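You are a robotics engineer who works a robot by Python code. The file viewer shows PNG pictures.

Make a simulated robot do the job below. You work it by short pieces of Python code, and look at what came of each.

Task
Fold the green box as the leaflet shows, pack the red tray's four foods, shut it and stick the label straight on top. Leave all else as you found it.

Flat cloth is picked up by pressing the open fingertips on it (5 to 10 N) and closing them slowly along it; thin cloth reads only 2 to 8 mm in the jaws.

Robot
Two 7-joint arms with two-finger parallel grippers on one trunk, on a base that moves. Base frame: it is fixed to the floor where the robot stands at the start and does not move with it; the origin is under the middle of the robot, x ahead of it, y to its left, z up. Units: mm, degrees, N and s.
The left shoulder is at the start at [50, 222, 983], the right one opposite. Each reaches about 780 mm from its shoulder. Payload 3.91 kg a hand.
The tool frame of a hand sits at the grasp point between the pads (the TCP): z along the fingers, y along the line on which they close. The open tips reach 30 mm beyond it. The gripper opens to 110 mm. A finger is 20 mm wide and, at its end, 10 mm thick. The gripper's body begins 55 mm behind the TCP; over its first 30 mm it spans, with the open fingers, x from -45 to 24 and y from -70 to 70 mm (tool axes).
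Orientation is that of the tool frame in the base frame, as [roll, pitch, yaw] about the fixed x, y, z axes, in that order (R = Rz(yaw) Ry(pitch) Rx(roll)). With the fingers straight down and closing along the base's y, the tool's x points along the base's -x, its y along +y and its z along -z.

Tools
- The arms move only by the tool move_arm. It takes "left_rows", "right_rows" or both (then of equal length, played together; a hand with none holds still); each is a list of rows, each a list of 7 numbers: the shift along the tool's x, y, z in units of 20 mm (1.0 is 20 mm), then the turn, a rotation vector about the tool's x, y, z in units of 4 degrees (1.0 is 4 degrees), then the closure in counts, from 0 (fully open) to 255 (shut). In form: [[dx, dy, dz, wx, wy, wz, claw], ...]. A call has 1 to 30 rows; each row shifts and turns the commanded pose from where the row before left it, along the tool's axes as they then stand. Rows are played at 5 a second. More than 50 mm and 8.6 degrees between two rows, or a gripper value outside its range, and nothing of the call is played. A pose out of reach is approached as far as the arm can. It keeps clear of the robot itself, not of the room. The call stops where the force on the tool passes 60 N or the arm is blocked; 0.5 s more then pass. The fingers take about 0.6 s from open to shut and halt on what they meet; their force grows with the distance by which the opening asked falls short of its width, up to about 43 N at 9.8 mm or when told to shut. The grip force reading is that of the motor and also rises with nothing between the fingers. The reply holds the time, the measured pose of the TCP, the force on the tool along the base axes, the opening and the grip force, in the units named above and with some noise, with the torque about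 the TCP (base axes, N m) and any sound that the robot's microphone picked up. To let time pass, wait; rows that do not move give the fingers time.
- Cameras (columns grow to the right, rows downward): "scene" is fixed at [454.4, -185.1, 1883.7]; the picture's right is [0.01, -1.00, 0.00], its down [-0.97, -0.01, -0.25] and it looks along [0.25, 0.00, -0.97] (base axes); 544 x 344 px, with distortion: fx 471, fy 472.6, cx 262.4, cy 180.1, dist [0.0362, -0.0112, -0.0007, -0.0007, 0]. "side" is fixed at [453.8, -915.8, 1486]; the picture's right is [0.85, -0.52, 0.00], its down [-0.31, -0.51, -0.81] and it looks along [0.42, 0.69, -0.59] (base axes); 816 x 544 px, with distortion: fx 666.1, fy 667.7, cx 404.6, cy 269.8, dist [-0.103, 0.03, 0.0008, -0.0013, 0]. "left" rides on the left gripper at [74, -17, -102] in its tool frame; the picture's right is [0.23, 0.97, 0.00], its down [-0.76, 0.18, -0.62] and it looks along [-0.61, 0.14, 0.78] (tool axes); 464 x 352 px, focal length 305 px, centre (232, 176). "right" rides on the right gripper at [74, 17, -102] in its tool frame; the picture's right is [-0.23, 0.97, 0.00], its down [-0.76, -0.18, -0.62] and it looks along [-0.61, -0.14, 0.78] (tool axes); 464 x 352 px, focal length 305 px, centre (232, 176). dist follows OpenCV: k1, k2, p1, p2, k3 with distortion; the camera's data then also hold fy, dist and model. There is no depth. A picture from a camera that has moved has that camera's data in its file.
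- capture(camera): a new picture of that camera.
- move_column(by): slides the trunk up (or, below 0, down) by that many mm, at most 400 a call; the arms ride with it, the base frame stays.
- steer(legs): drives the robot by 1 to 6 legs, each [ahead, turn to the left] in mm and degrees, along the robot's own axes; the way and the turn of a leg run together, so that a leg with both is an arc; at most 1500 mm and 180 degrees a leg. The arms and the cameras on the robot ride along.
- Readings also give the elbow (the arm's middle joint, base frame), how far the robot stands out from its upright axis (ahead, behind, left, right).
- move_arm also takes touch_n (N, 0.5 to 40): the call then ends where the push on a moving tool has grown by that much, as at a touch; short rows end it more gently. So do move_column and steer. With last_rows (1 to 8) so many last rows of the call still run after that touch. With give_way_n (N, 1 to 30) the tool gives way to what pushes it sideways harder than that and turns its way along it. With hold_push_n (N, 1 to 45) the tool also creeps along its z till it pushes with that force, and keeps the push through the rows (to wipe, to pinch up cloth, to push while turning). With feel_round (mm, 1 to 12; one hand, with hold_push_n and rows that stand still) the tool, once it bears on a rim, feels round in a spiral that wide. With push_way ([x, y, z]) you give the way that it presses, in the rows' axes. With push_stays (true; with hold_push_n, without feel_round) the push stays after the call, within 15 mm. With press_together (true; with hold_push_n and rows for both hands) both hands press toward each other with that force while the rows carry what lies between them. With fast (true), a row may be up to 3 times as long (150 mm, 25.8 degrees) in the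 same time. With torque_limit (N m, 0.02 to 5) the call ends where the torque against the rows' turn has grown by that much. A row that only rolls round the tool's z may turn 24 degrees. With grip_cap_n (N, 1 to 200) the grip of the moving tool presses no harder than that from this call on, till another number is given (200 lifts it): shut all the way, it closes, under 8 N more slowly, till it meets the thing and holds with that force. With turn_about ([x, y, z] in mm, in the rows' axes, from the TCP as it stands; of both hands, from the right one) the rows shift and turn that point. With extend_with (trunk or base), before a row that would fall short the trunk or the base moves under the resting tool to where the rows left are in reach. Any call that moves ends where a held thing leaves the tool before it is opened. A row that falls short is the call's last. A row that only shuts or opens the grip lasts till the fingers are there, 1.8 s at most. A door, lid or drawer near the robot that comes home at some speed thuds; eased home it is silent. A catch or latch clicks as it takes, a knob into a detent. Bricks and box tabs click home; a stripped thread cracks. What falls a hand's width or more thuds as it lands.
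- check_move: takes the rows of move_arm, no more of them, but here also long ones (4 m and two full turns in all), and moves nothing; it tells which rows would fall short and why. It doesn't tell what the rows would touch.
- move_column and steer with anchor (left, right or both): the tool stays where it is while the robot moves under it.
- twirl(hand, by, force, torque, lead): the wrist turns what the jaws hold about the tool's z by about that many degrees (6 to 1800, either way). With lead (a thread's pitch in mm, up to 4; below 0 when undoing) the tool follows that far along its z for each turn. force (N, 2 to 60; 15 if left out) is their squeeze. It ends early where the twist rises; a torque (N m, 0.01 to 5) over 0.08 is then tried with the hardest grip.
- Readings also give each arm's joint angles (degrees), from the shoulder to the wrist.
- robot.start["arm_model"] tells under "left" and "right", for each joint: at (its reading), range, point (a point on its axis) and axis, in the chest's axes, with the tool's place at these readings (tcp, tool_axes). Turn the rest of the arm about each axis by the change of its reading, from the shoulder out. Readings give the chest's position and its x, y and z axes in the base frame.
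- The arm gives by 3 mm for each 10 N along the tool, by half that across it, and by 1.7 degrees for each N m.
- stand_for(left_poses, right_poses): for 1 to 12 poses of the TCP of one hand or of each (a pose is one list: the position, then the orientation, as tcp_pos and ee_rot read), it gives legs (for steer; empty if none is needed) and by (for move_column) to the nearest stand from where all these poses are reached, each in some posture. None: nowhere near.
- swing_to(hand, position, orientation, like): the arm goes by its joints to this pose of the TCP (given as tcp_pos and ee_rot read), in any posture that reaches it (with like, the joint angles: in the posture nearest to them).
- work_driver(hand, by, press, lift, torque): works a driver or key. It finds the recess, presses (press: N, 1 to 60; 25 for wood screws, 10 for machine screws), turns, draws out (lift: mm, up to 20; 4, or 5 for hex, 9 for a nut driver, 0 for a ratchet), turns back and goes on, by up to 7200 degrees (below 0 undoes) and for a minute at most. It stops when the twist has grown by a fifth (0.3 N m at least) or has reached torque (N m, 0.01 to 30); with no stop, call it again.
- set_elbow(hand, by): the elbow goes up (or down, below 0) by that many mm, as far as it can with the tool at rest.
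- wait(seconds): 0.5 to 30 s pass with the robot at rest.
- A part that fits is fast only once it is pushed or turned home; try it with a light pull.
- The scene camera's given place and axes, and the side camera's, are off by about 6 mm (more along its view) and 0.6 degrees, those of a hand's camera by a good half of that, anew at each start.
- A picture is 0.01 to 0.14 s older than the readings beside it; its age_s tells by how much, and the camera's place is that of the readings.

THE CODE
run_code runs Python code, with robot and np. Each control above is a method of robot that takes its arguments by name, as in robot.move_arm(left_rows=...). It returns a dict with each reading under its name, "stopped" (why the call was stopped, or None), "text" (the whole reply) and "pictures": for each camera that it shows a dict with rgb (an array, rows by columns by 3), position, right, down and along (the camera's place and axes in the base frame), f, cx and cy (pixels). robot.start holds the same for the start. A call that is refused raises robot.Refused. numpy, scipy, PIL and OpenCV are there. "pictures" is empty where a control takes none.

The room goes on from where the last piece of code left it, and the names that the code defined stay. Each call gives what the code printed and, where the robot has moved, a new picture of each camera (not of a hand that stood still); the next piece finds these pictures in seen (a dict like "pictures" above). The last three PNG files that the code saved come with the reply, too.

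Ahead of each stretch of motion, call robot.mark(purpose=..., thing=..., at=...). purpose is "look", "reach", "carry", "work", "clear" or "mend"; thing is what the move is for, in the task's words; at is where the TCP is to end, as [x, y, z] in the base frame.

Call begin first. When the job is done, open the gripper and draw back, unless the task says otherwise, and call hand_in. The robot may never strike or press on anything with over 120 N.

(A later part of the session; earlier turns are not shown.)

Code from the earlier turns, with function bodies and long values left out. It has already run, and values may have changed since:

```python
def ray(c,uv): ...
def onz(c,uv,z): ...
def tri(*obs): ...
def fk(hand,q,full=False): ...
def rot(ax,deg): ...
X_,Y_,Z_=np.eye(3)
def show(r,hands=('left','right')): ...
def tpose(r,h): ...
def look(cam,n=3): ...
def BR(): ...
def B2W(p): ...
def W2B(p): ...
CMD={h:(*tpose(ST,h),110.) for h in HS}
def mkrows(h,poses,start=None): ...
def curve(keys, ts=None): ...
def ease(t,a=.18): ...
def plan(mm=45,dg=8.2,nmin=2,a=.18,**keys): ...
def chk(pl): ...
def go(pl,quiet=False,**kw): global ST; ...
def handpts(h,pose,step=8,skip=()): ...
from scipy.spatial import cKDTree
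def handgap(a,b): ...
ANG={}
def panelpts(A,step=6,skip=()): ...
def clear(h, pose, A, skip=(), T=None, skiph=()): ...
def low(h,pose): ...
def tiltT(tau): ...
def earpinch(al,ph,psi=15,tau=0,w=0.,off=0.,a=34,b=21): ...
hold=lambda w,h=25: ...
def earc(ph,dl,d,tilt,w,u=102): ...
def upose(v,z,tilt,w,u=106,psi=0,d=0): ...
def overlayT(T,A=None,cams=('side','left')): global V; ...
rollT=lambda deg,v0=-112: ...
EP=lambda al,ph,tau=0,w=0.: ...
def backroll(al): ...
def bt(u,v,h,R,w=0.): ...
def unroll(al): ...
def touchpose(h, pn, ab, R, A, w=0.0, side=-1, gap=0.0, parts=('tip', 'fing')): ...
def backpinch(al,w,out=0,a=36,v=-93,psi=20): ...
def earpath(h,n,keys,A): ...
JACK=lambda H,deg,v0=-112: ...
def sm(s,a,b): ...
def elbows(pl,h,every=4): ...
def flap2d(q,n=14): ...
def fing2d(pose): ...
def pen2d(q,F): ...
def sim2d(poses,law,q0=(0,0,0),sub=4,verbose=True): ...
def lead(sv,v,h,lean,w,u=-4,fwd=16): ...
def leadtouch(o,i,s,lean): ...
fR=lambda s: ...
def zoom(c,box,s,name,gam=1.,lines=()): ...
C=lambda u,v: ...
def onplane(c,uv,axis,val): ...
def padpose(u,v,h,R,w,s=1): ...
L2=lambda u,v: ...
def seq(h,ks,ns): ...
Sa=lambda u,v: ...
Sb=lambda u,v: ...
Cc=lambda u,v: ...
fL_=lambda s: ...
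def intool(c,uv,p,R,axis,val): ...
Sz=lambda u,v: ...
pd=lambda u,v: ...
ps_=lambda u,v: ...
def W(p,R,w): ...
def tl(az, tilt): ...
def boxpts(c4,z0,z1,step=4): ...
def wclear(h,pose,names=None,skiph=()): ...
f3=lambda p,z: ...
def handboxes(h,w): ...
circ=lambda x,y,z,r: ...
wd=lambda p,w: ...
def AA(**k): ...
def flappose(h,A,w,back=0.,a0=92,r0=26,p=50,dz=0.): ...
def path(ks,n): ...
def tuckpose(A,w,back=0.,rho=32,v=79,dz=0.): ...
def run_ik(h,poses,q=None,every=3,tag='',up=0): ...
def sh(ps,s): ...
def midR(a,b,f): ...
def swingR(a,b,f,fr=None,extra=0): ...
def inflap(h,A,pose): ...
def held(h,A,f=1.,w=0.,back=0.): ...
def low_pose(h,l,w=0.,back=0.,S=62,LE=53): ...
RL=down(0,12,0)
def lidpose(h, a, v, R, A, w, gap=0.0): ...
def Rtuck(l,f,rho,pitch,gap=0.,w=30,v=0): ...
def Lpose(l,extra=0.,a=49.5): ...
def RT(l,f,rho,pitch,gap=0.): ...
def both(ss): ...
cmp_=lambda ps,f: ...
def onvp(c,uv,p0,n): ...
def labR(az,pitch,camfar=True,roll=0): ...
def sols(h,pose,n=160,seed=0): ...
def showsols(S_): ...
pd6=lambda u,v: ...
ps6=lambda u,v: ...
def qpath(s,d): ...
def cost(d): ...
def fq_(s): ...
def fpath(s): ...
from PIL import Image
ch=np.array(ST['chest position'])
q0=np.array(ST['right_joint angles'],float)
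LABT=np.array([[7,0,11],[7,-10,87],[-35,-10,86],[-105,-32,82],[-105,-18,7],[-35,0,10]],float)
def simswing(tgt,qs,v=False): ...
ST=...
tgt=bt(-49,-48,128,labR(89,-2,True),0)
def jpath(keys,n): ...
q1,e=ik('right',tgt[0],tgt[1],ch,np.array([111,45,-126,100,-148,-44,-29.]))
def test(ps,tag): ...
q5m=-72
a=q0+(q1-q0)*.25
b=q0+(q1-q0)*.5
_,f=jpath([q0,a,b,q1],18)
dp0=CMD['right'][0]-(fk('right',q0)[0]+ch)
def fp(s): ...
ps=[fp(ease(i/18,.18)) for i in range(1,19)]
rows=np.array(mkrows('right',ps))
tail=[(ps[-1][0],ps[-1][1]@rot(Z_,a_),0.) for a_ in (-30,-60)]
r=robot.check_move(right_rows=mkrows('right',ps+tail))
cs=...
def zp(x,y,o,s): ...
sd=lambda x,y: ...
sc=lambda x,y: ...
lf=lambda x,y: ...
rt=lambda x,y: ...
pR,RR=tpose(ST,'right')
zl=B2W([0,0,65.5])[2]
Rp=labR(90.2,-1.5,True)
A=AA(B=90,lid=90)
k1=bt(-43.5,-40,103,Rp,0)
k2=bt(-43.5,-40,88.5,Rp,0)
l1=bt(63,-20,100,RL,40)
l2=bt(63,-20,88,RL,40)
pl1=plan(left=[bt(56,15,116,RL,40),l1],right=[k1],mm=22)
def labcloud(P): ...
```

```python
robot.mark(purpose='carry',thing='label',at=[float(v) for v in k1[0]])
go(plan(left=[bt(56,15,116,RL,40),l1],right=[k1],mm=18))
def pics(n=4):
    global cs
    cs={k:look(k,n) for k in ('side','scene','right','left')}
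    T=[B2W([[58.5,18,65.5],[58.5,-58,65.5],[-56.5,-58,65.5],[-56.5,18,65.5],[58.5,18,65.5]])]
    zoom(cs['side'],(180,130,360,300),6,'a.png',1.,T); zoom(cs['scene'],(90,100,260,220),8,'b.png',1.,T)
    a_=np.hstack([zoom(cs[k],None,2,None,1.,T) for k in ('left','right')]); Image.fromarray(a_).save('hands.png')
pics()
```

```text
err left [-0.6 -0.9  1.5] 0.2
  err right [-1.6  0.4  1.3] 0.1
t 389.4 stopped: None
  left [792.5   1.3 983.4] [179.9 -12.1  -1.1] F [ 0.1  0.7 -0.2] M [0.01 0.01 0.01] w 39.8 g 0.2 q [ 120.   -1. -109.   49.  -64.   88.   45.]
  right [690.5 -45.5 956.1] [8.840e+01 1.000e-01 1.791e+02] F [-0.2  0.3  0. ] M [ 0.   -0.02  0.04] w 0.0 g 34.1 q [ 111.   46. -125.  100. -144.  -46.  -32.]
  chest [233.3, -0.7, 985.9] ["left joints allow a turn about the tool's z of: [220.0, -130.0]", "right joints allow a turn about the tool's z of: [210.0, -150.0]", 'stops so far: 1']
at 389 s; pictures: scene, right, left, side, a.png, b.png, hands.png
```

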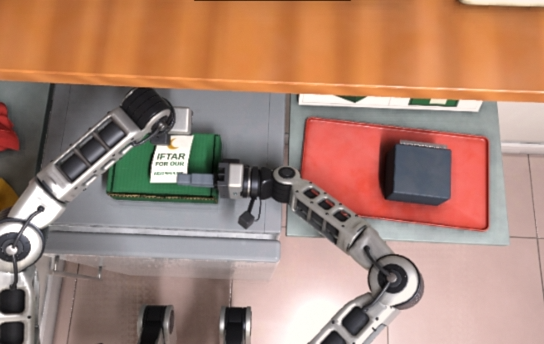

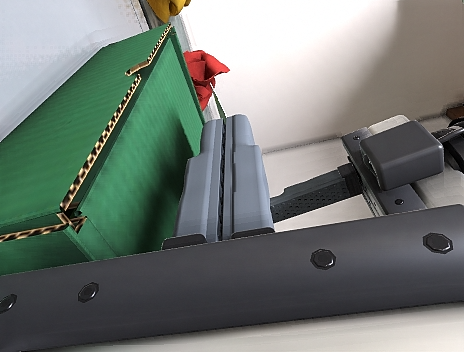

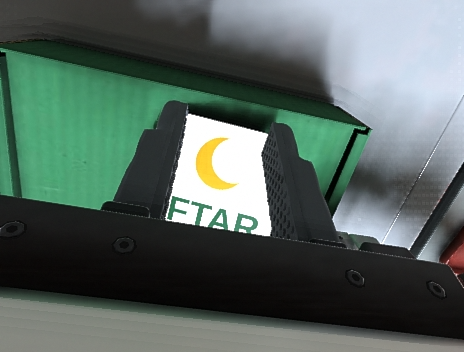

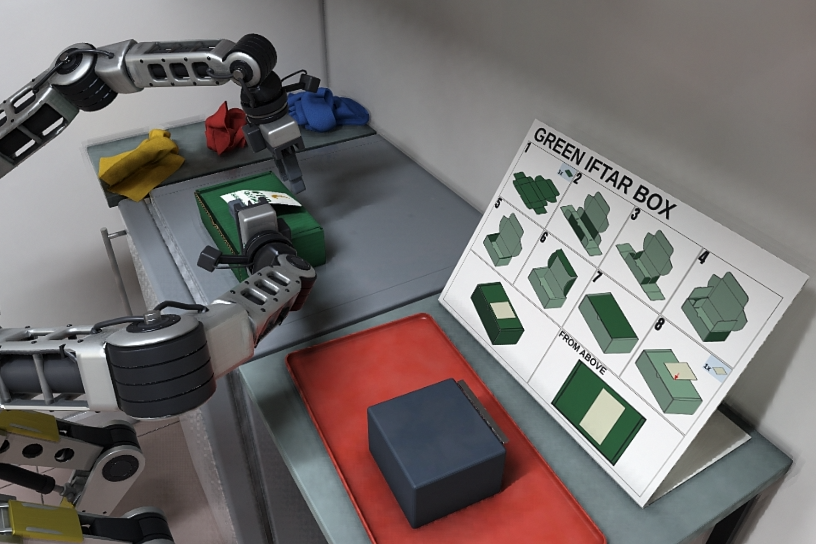

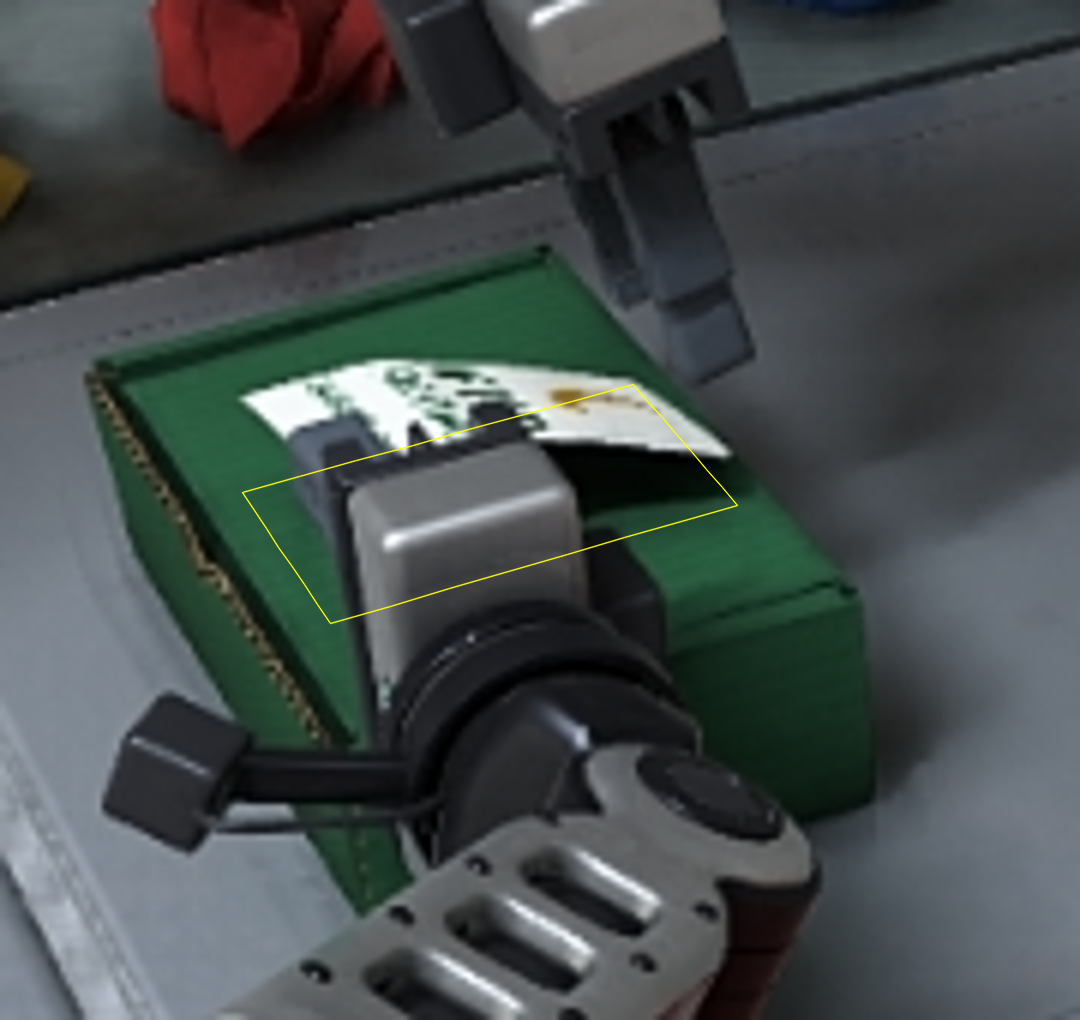

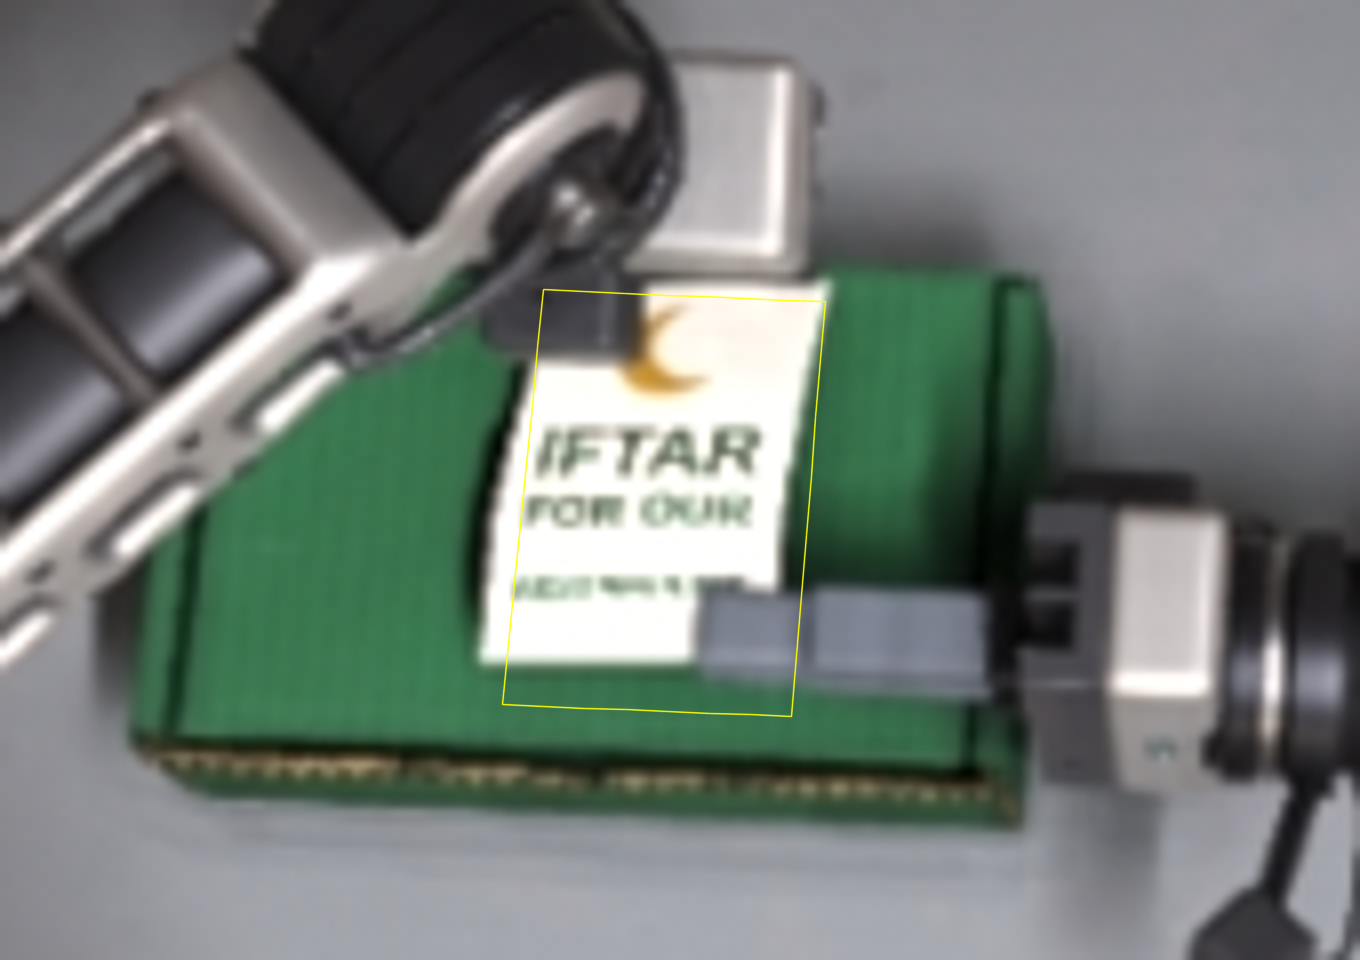

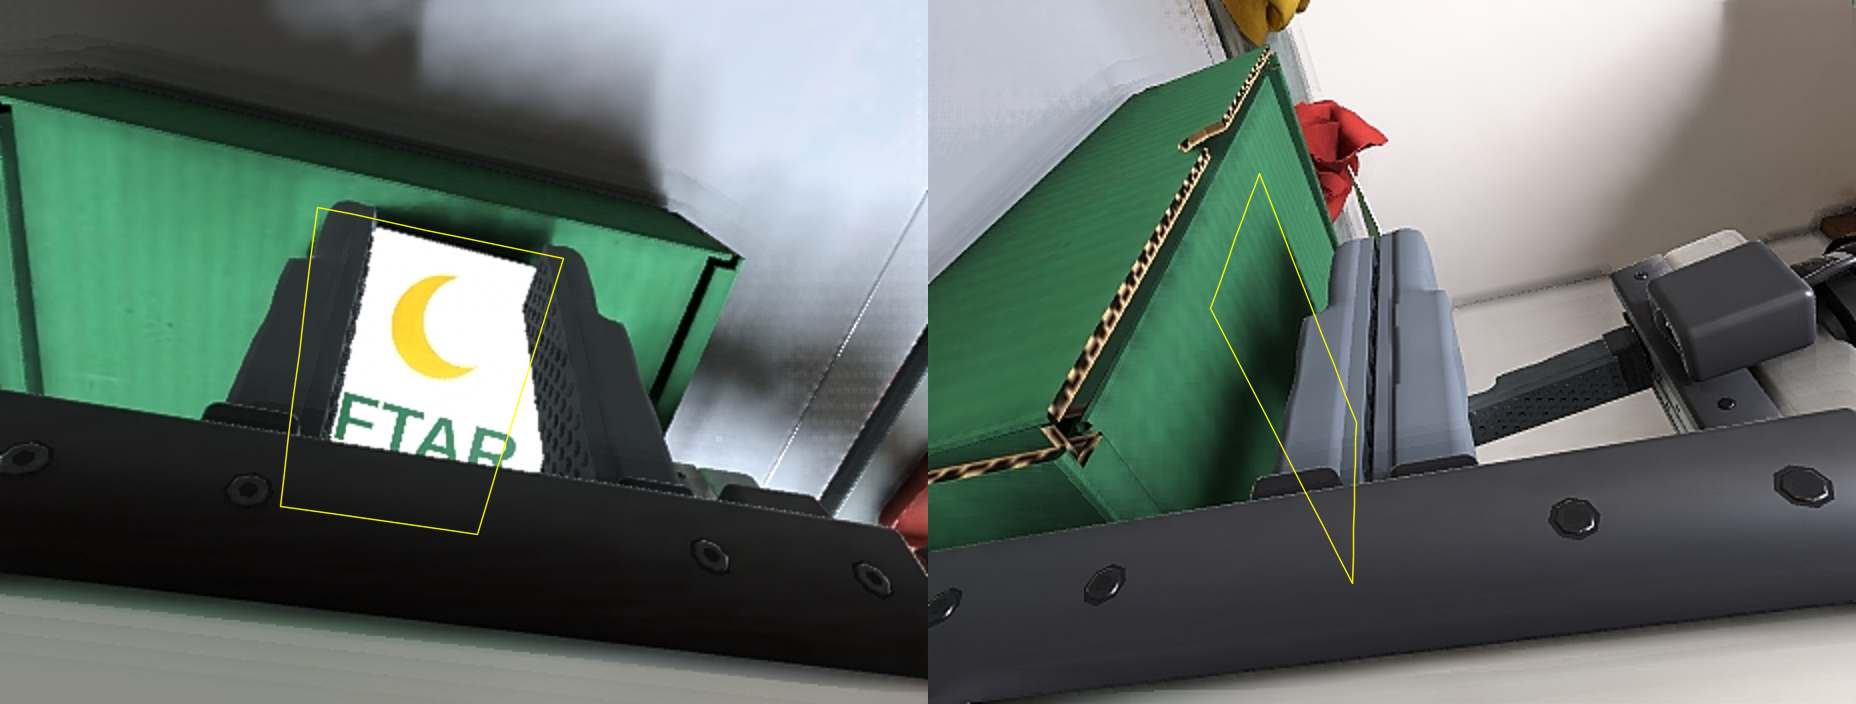

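```python
for n,ob in dict(FR=[sd(737,458),sc(832,280)],TL=[sd(238,397),sc(478,663),rt(1350,166)],BL=[sd(372,360),sc(490,510)]).items():
    X,e=tri(*ob); print(n,'box',W2B(X).round(1),np.round(e,1))
def onB(c,uv,n,d):
    o=W2B(np.array(c['position'],float)); r=BR().T@ray(c,uv); n=np.array(n,float); return o+r*(d-n@o)/(n@r)
# far edge in the left camera, assuming h = 77.5 - 0.145*(v+20)
for p_ in ((377,227),(535,266)): print(onB(*lf(*p_),[0,.145,1],77.5-.145*20).round(1))
for p_ in ((20,104),(725,255)): print('lid back edge',onB(*lf(*p_),[0,0,1],65.5).round(1))
```

```text
FR box [ 58.6 -61.2  82.9] [0.7 0.7]
TL box [-52.   19.2  94.2] [1.  0.3 0.7]
BL box [-13.1  20.   94.7] [1.8 1.8]
[59.  -0.3 74.6]
[ 59.2 -46.1  81.3]
lid back edge [69.2 97.8 65.5]
lid back edge [  70.5 -107.9   65.5]
at 389 s; pictures: none, as the robot has not moved
```

```python
k2=bt(-43.5,-40,88,Rp,0); l2=bt(63,-21,81,RL,44)
robot.mark(purpose='carry',thing='label',at=[float(v) for v in k2[0]])
go(plan(left=[l2],right=[k2],mm=5),touch_n=3)
pics()
print(W2B(tpose(ST,'right')[0]+tpose(ST,'right')[1][:,2]*30).round(1))
```

```text
err left [-0.6  0.5  1.7] 0.1
  err right [-1.7  0.   1.5] 0.1
t 391.0 stopped: None
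  left [792.5   1.7 964.6] [179.9 -12.   -1.1] F [-0.3 -0.7  0.3] M [-0.03 -0.02  0.01] w 43.8 g 0.0 q [ 118.    0. -109.   52.  -65.   85.   47.]
  right [690.4 -45.9 941.3] [8.850e+01 1.000e-01 1.791e+02] F [-0.2 -0.9 -0.2] M [-0.01  0.03  0.02] w 0.0 g 33.5 q [ 108.   46. -125.  100. -144.  -46.  -34.]
  chest [233.3, -0.7, 985.9] ["left joints allow a turn about the tool's z of: [220.0, -130.0]", "right joints allow a turn about the tool's z of: [220.0, -150.0]", 'stops so far: 1']
[-45.2 -40.   89.5]
at 391 s; pictures: scene, right, left, side, a.png, b.png, hands.png
```

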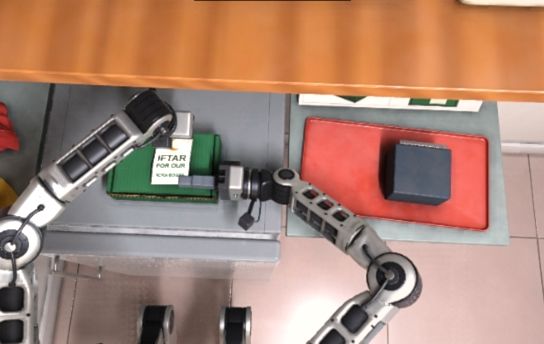

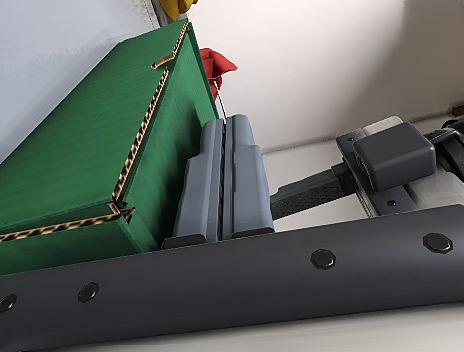

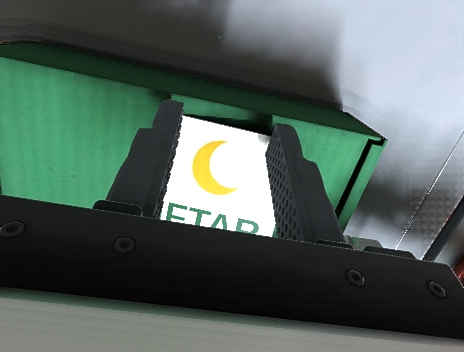

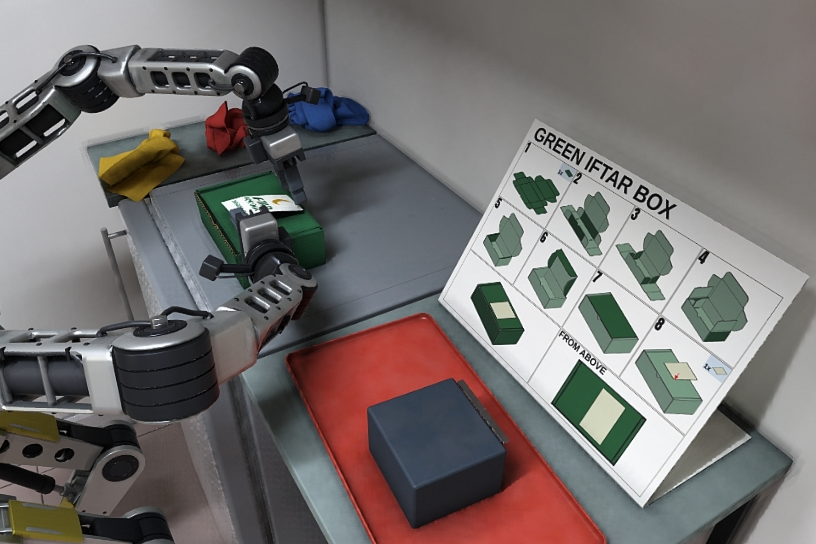

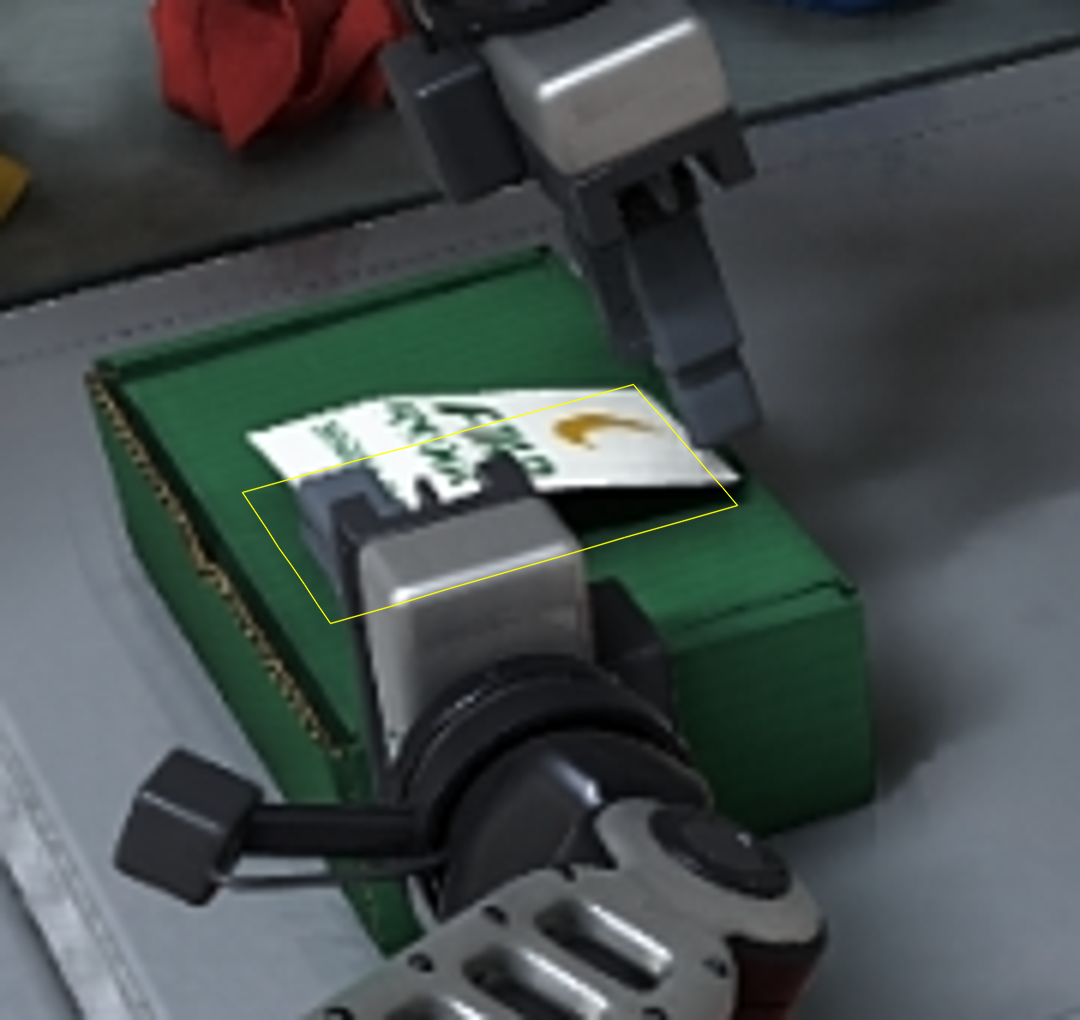

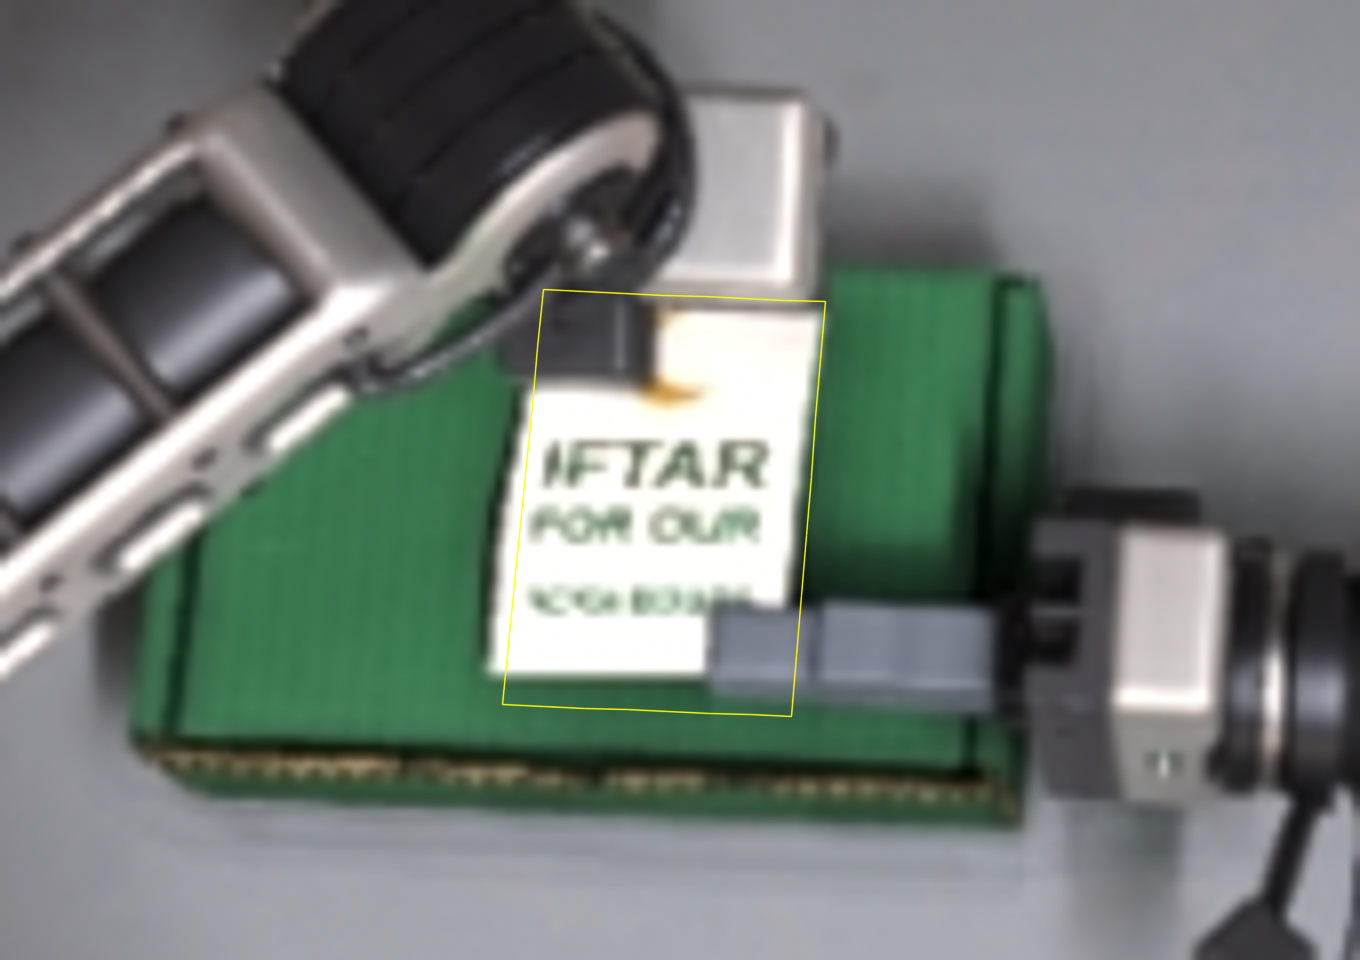

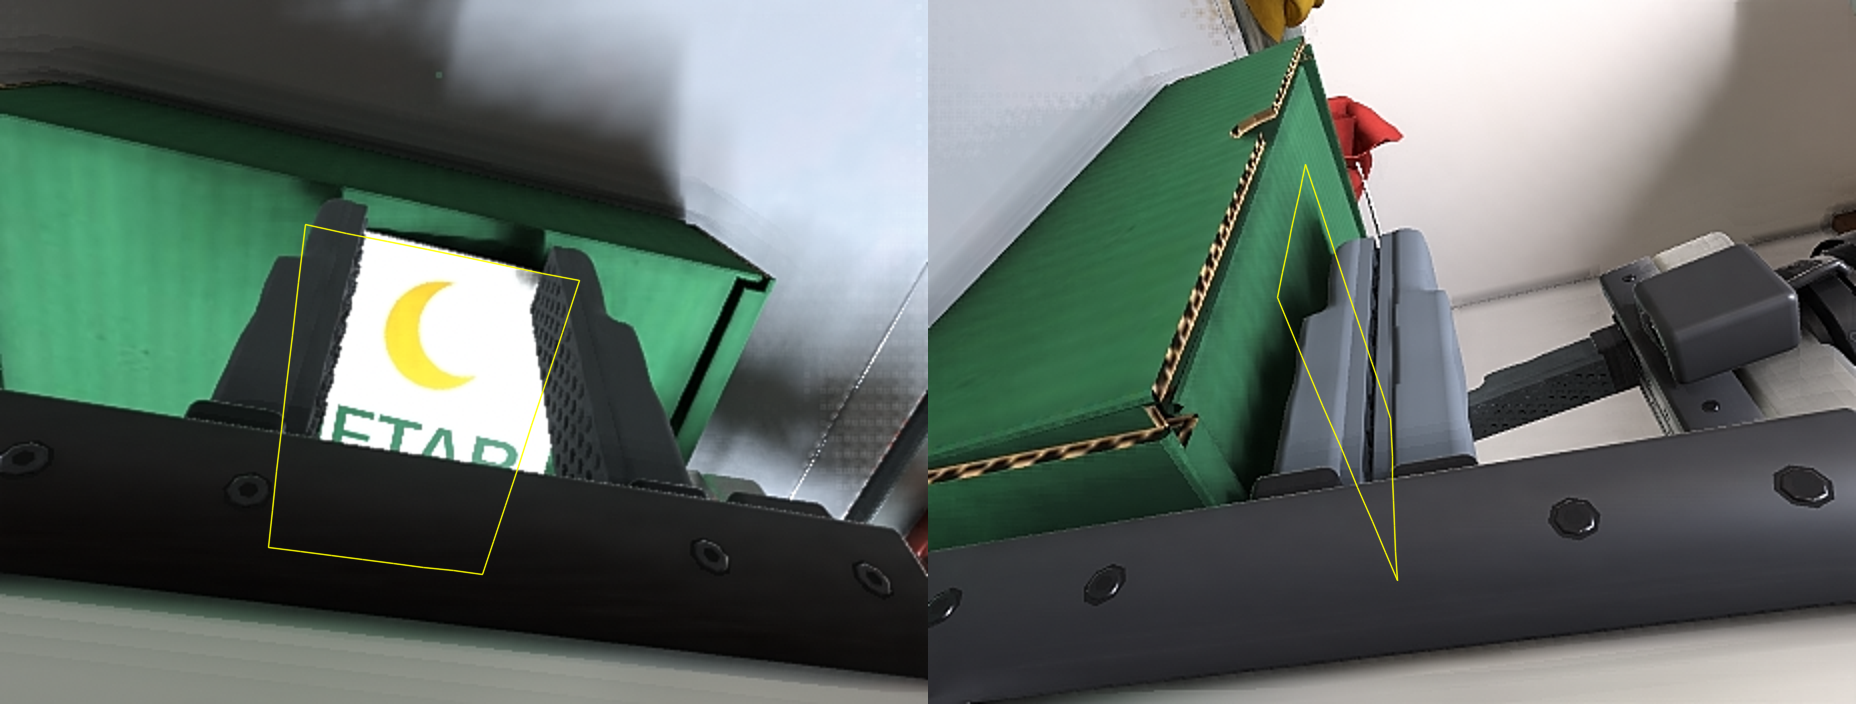

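```python
l3=bt(60,-21,62,RL,44)
robot.mark(purpose='work',thing='label',at=[float(v) for v in bt(60,-21,66,RL,44)[0]])
go({'left':path([CMD['left'],l3],7)},touch_n=2.5)
pics()
def tipB(h): p,R=tpose(ST,h); return W2B(p+R[:,2]*30).round(1)
print(tipB('left'),tipB('right'),ST['right_wrist_force'])
```

```text
t 392.9 stopped: stopped in row 7 (left hand): the force on the tool changed by as much as was asked; the commanded pose now lies on the row's line, as far along as the tool got
  left [789.1   2.7 951. ] [179.9 -12.   -1.1] F [-0.5  0.7  0.7] M [ 0.01 -0.02  0.  ] w 43.8 g 0.2 q [ 118.    1. -110.   55.  -66.   84.   49.]
  chest [233.3, -0.7, 985.9] ["left joints allow a turn about the tool's z of: [220.0, -130.0]", 'stops so far: 1', "stopped in row 7 (left hand): the force on the tool changed by as much as was asked; the commanded pose now lies on the row's line, as far along as the tool got"]
[ 59.  -19.7  69.1] [-44.6 -40.2  89.2] [0.0, 0.1, -0.9]
at 393 s; pictures: scene, left, side, a.png, b.png, hands.png
```

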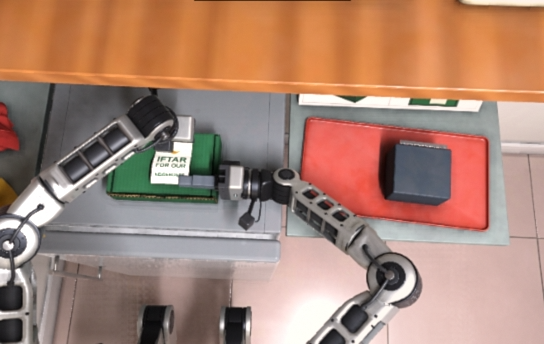

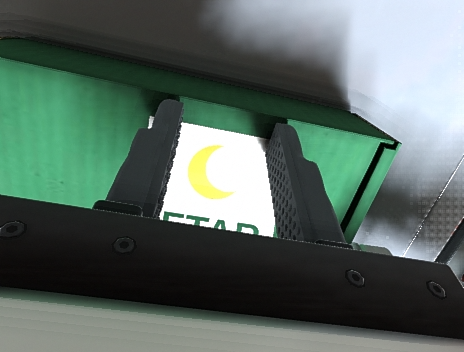

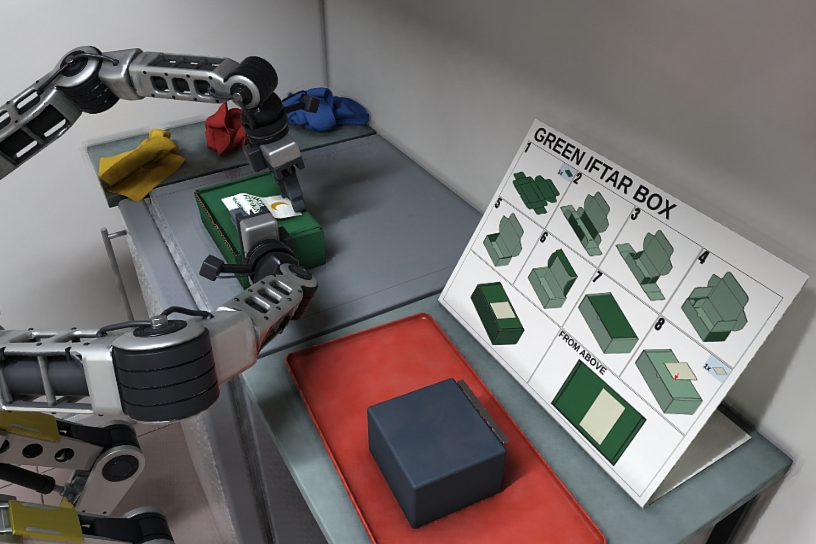

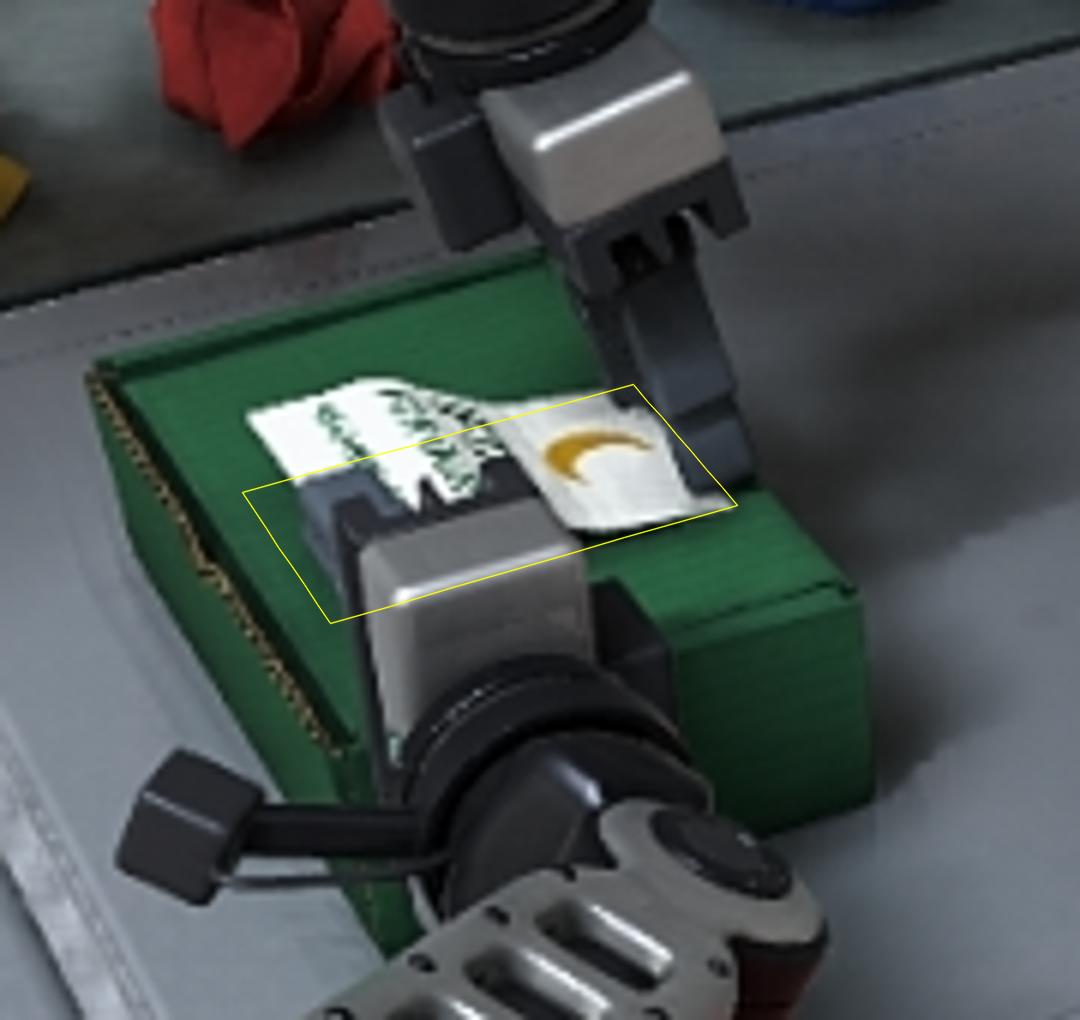

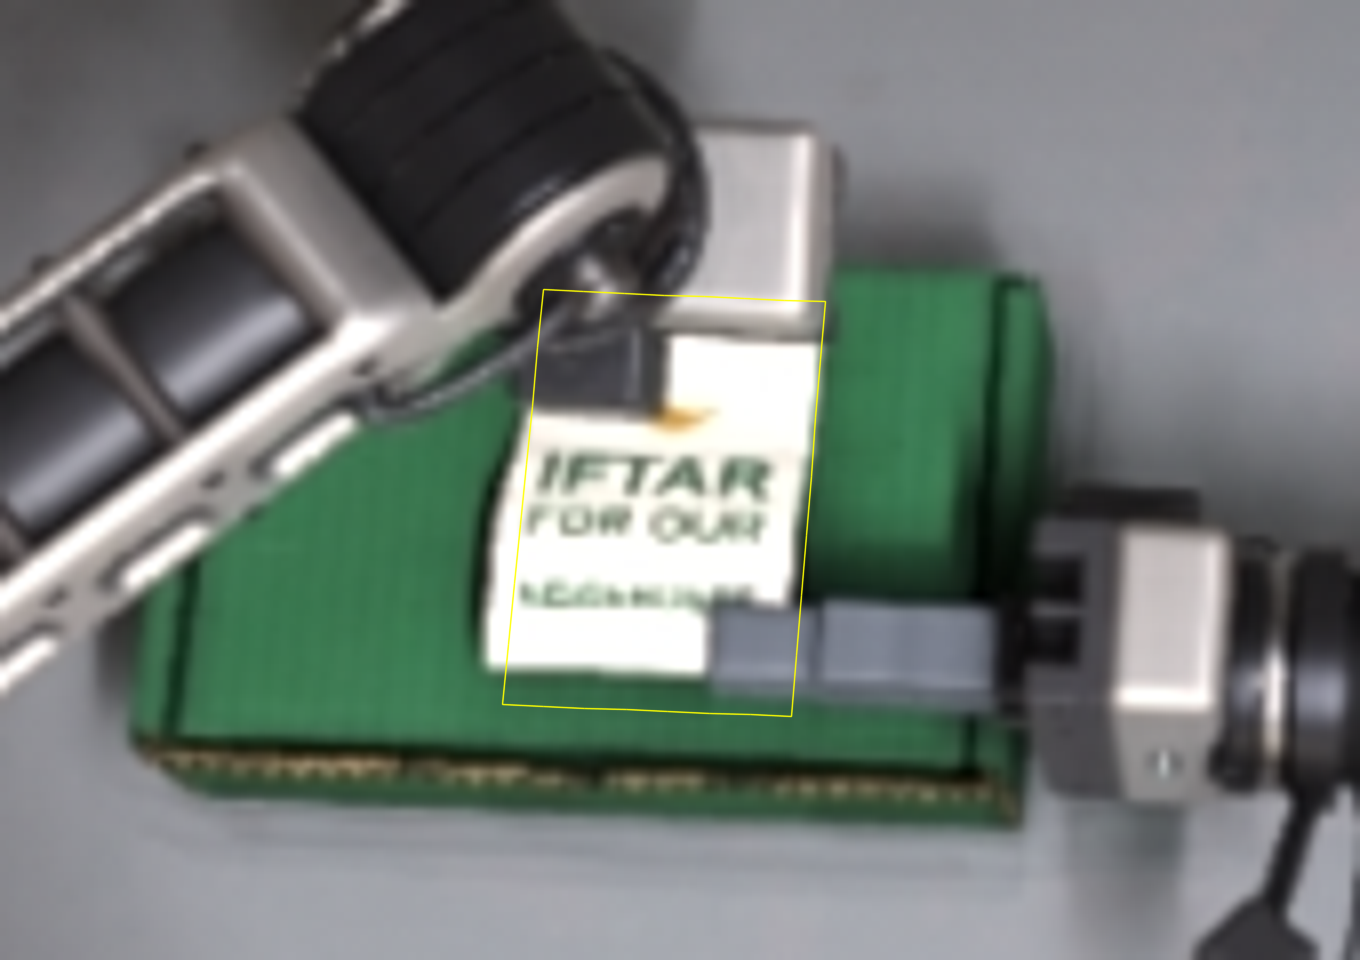

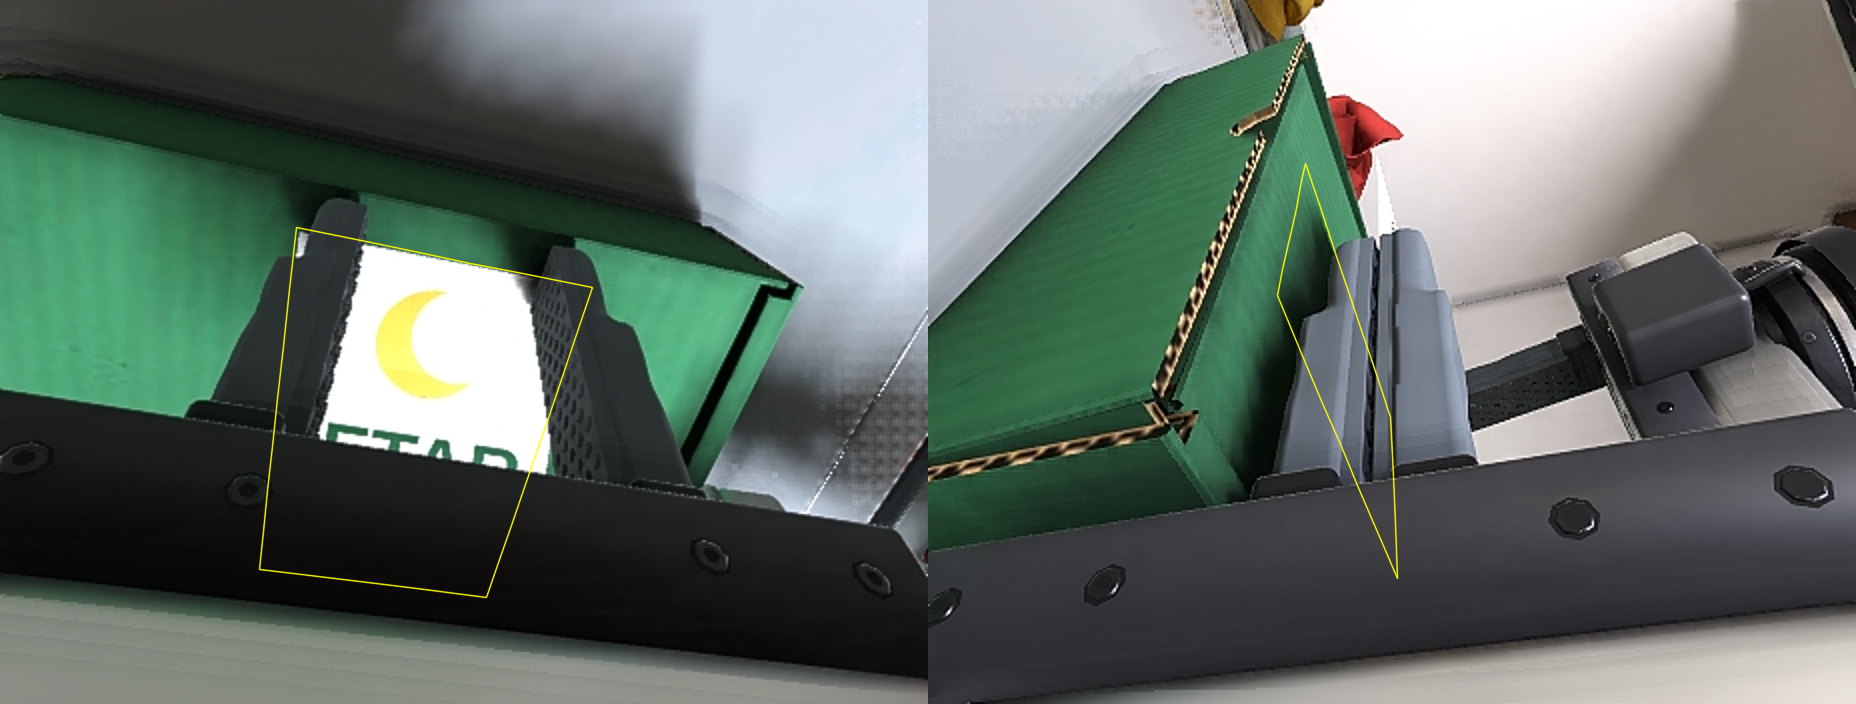

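```python
robot.mark(purpose='work',thing='label',at=[float(v) for v in CMD['left'][0]])
go({'left':[CMD['left']]*4},hold_push_n=7,push_stays=True,push_way=[float(v) for v in CMD['left'][1].T@np.array([0,0,-1.])])
print(tipB('left'))
if ST['stopped'] is None and ST['left_wrist_force'][2]>4:
    r1=bt(-43,-40,92,Rp,8); r2=bt(-43.5,-40,94,Rp,12); r3=bt(-74,-46,95,Rp,12)
    print(clear('right',r2,A),clear('right',r3,A))
    robot.mark(purpose='clear',thing='label',at=[float(v) for v in r3[0]])
    go({'right':[r1,r2,r2]+[curve([r2,r3])(ease(i/5,.18)) for i in range(1,6)]})
    show(ST,('left',))
pics()
```

```text
t 393.9 stopped: None
  left [788.7   1.4 949.6] [179.9 -12.1  -1.1] F [ 1.3 -0.7  7.5] M [ 0.01 -0.02 -0.06] w 43.8 g 0.1 q [ 118.    1. -110.   55.  -66.   83.   49.]
  chest [233.9, -0.4, 987.0] ["left joints allow a turn about the tool's z of: [220.0, -130.0]", 'stops so far: 1']
[ 58.6 -21.   67.7]
[(0.3, 'sR', 'fing'), (1.7, 'oR', 'fing'), (1.9, 'iR', 'fing')] [(1.5, 'sR', 'fing'), (2.8, 'oR', 'fing'), (3.1, 'iR', 'fing')]
  err right [-2.9  0.3  1.3] 0.5
t 395.9 stopped: None
  right [658.6 -51.  948.1] [ 88.7   0.  178.7] F [-0.5 -0.9  0. ] M [0.02 0.03 0.01] w 12.0 g 0.0 q [ 111.   50. -125.  108. -145.  -42.  -35.]
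  chest [233.4, -0.4, 986.9] ["right joints allow a turn about the tool's z of: [220.0, -150.0]", 'stops so far: 1']
t 395.9 stopped: None
  left [788.7   1.5 948.9] [179.9 -12.1  -1.1] F [-1.8  1.2  6.6] M [ 0.06  0.07 -0.01] w 43.8 g 0.2 q [ 118.    1. -110.   55.  -66.   83.   49.]
  chest [233.4, -0.4, 986.9] ["right joints allow a turn about the tool's z of: [220.0, -150.0]", 'stops so far: 1']
at 396 s; pictures: scene, right, side, a.png, b.png, hands.png
```

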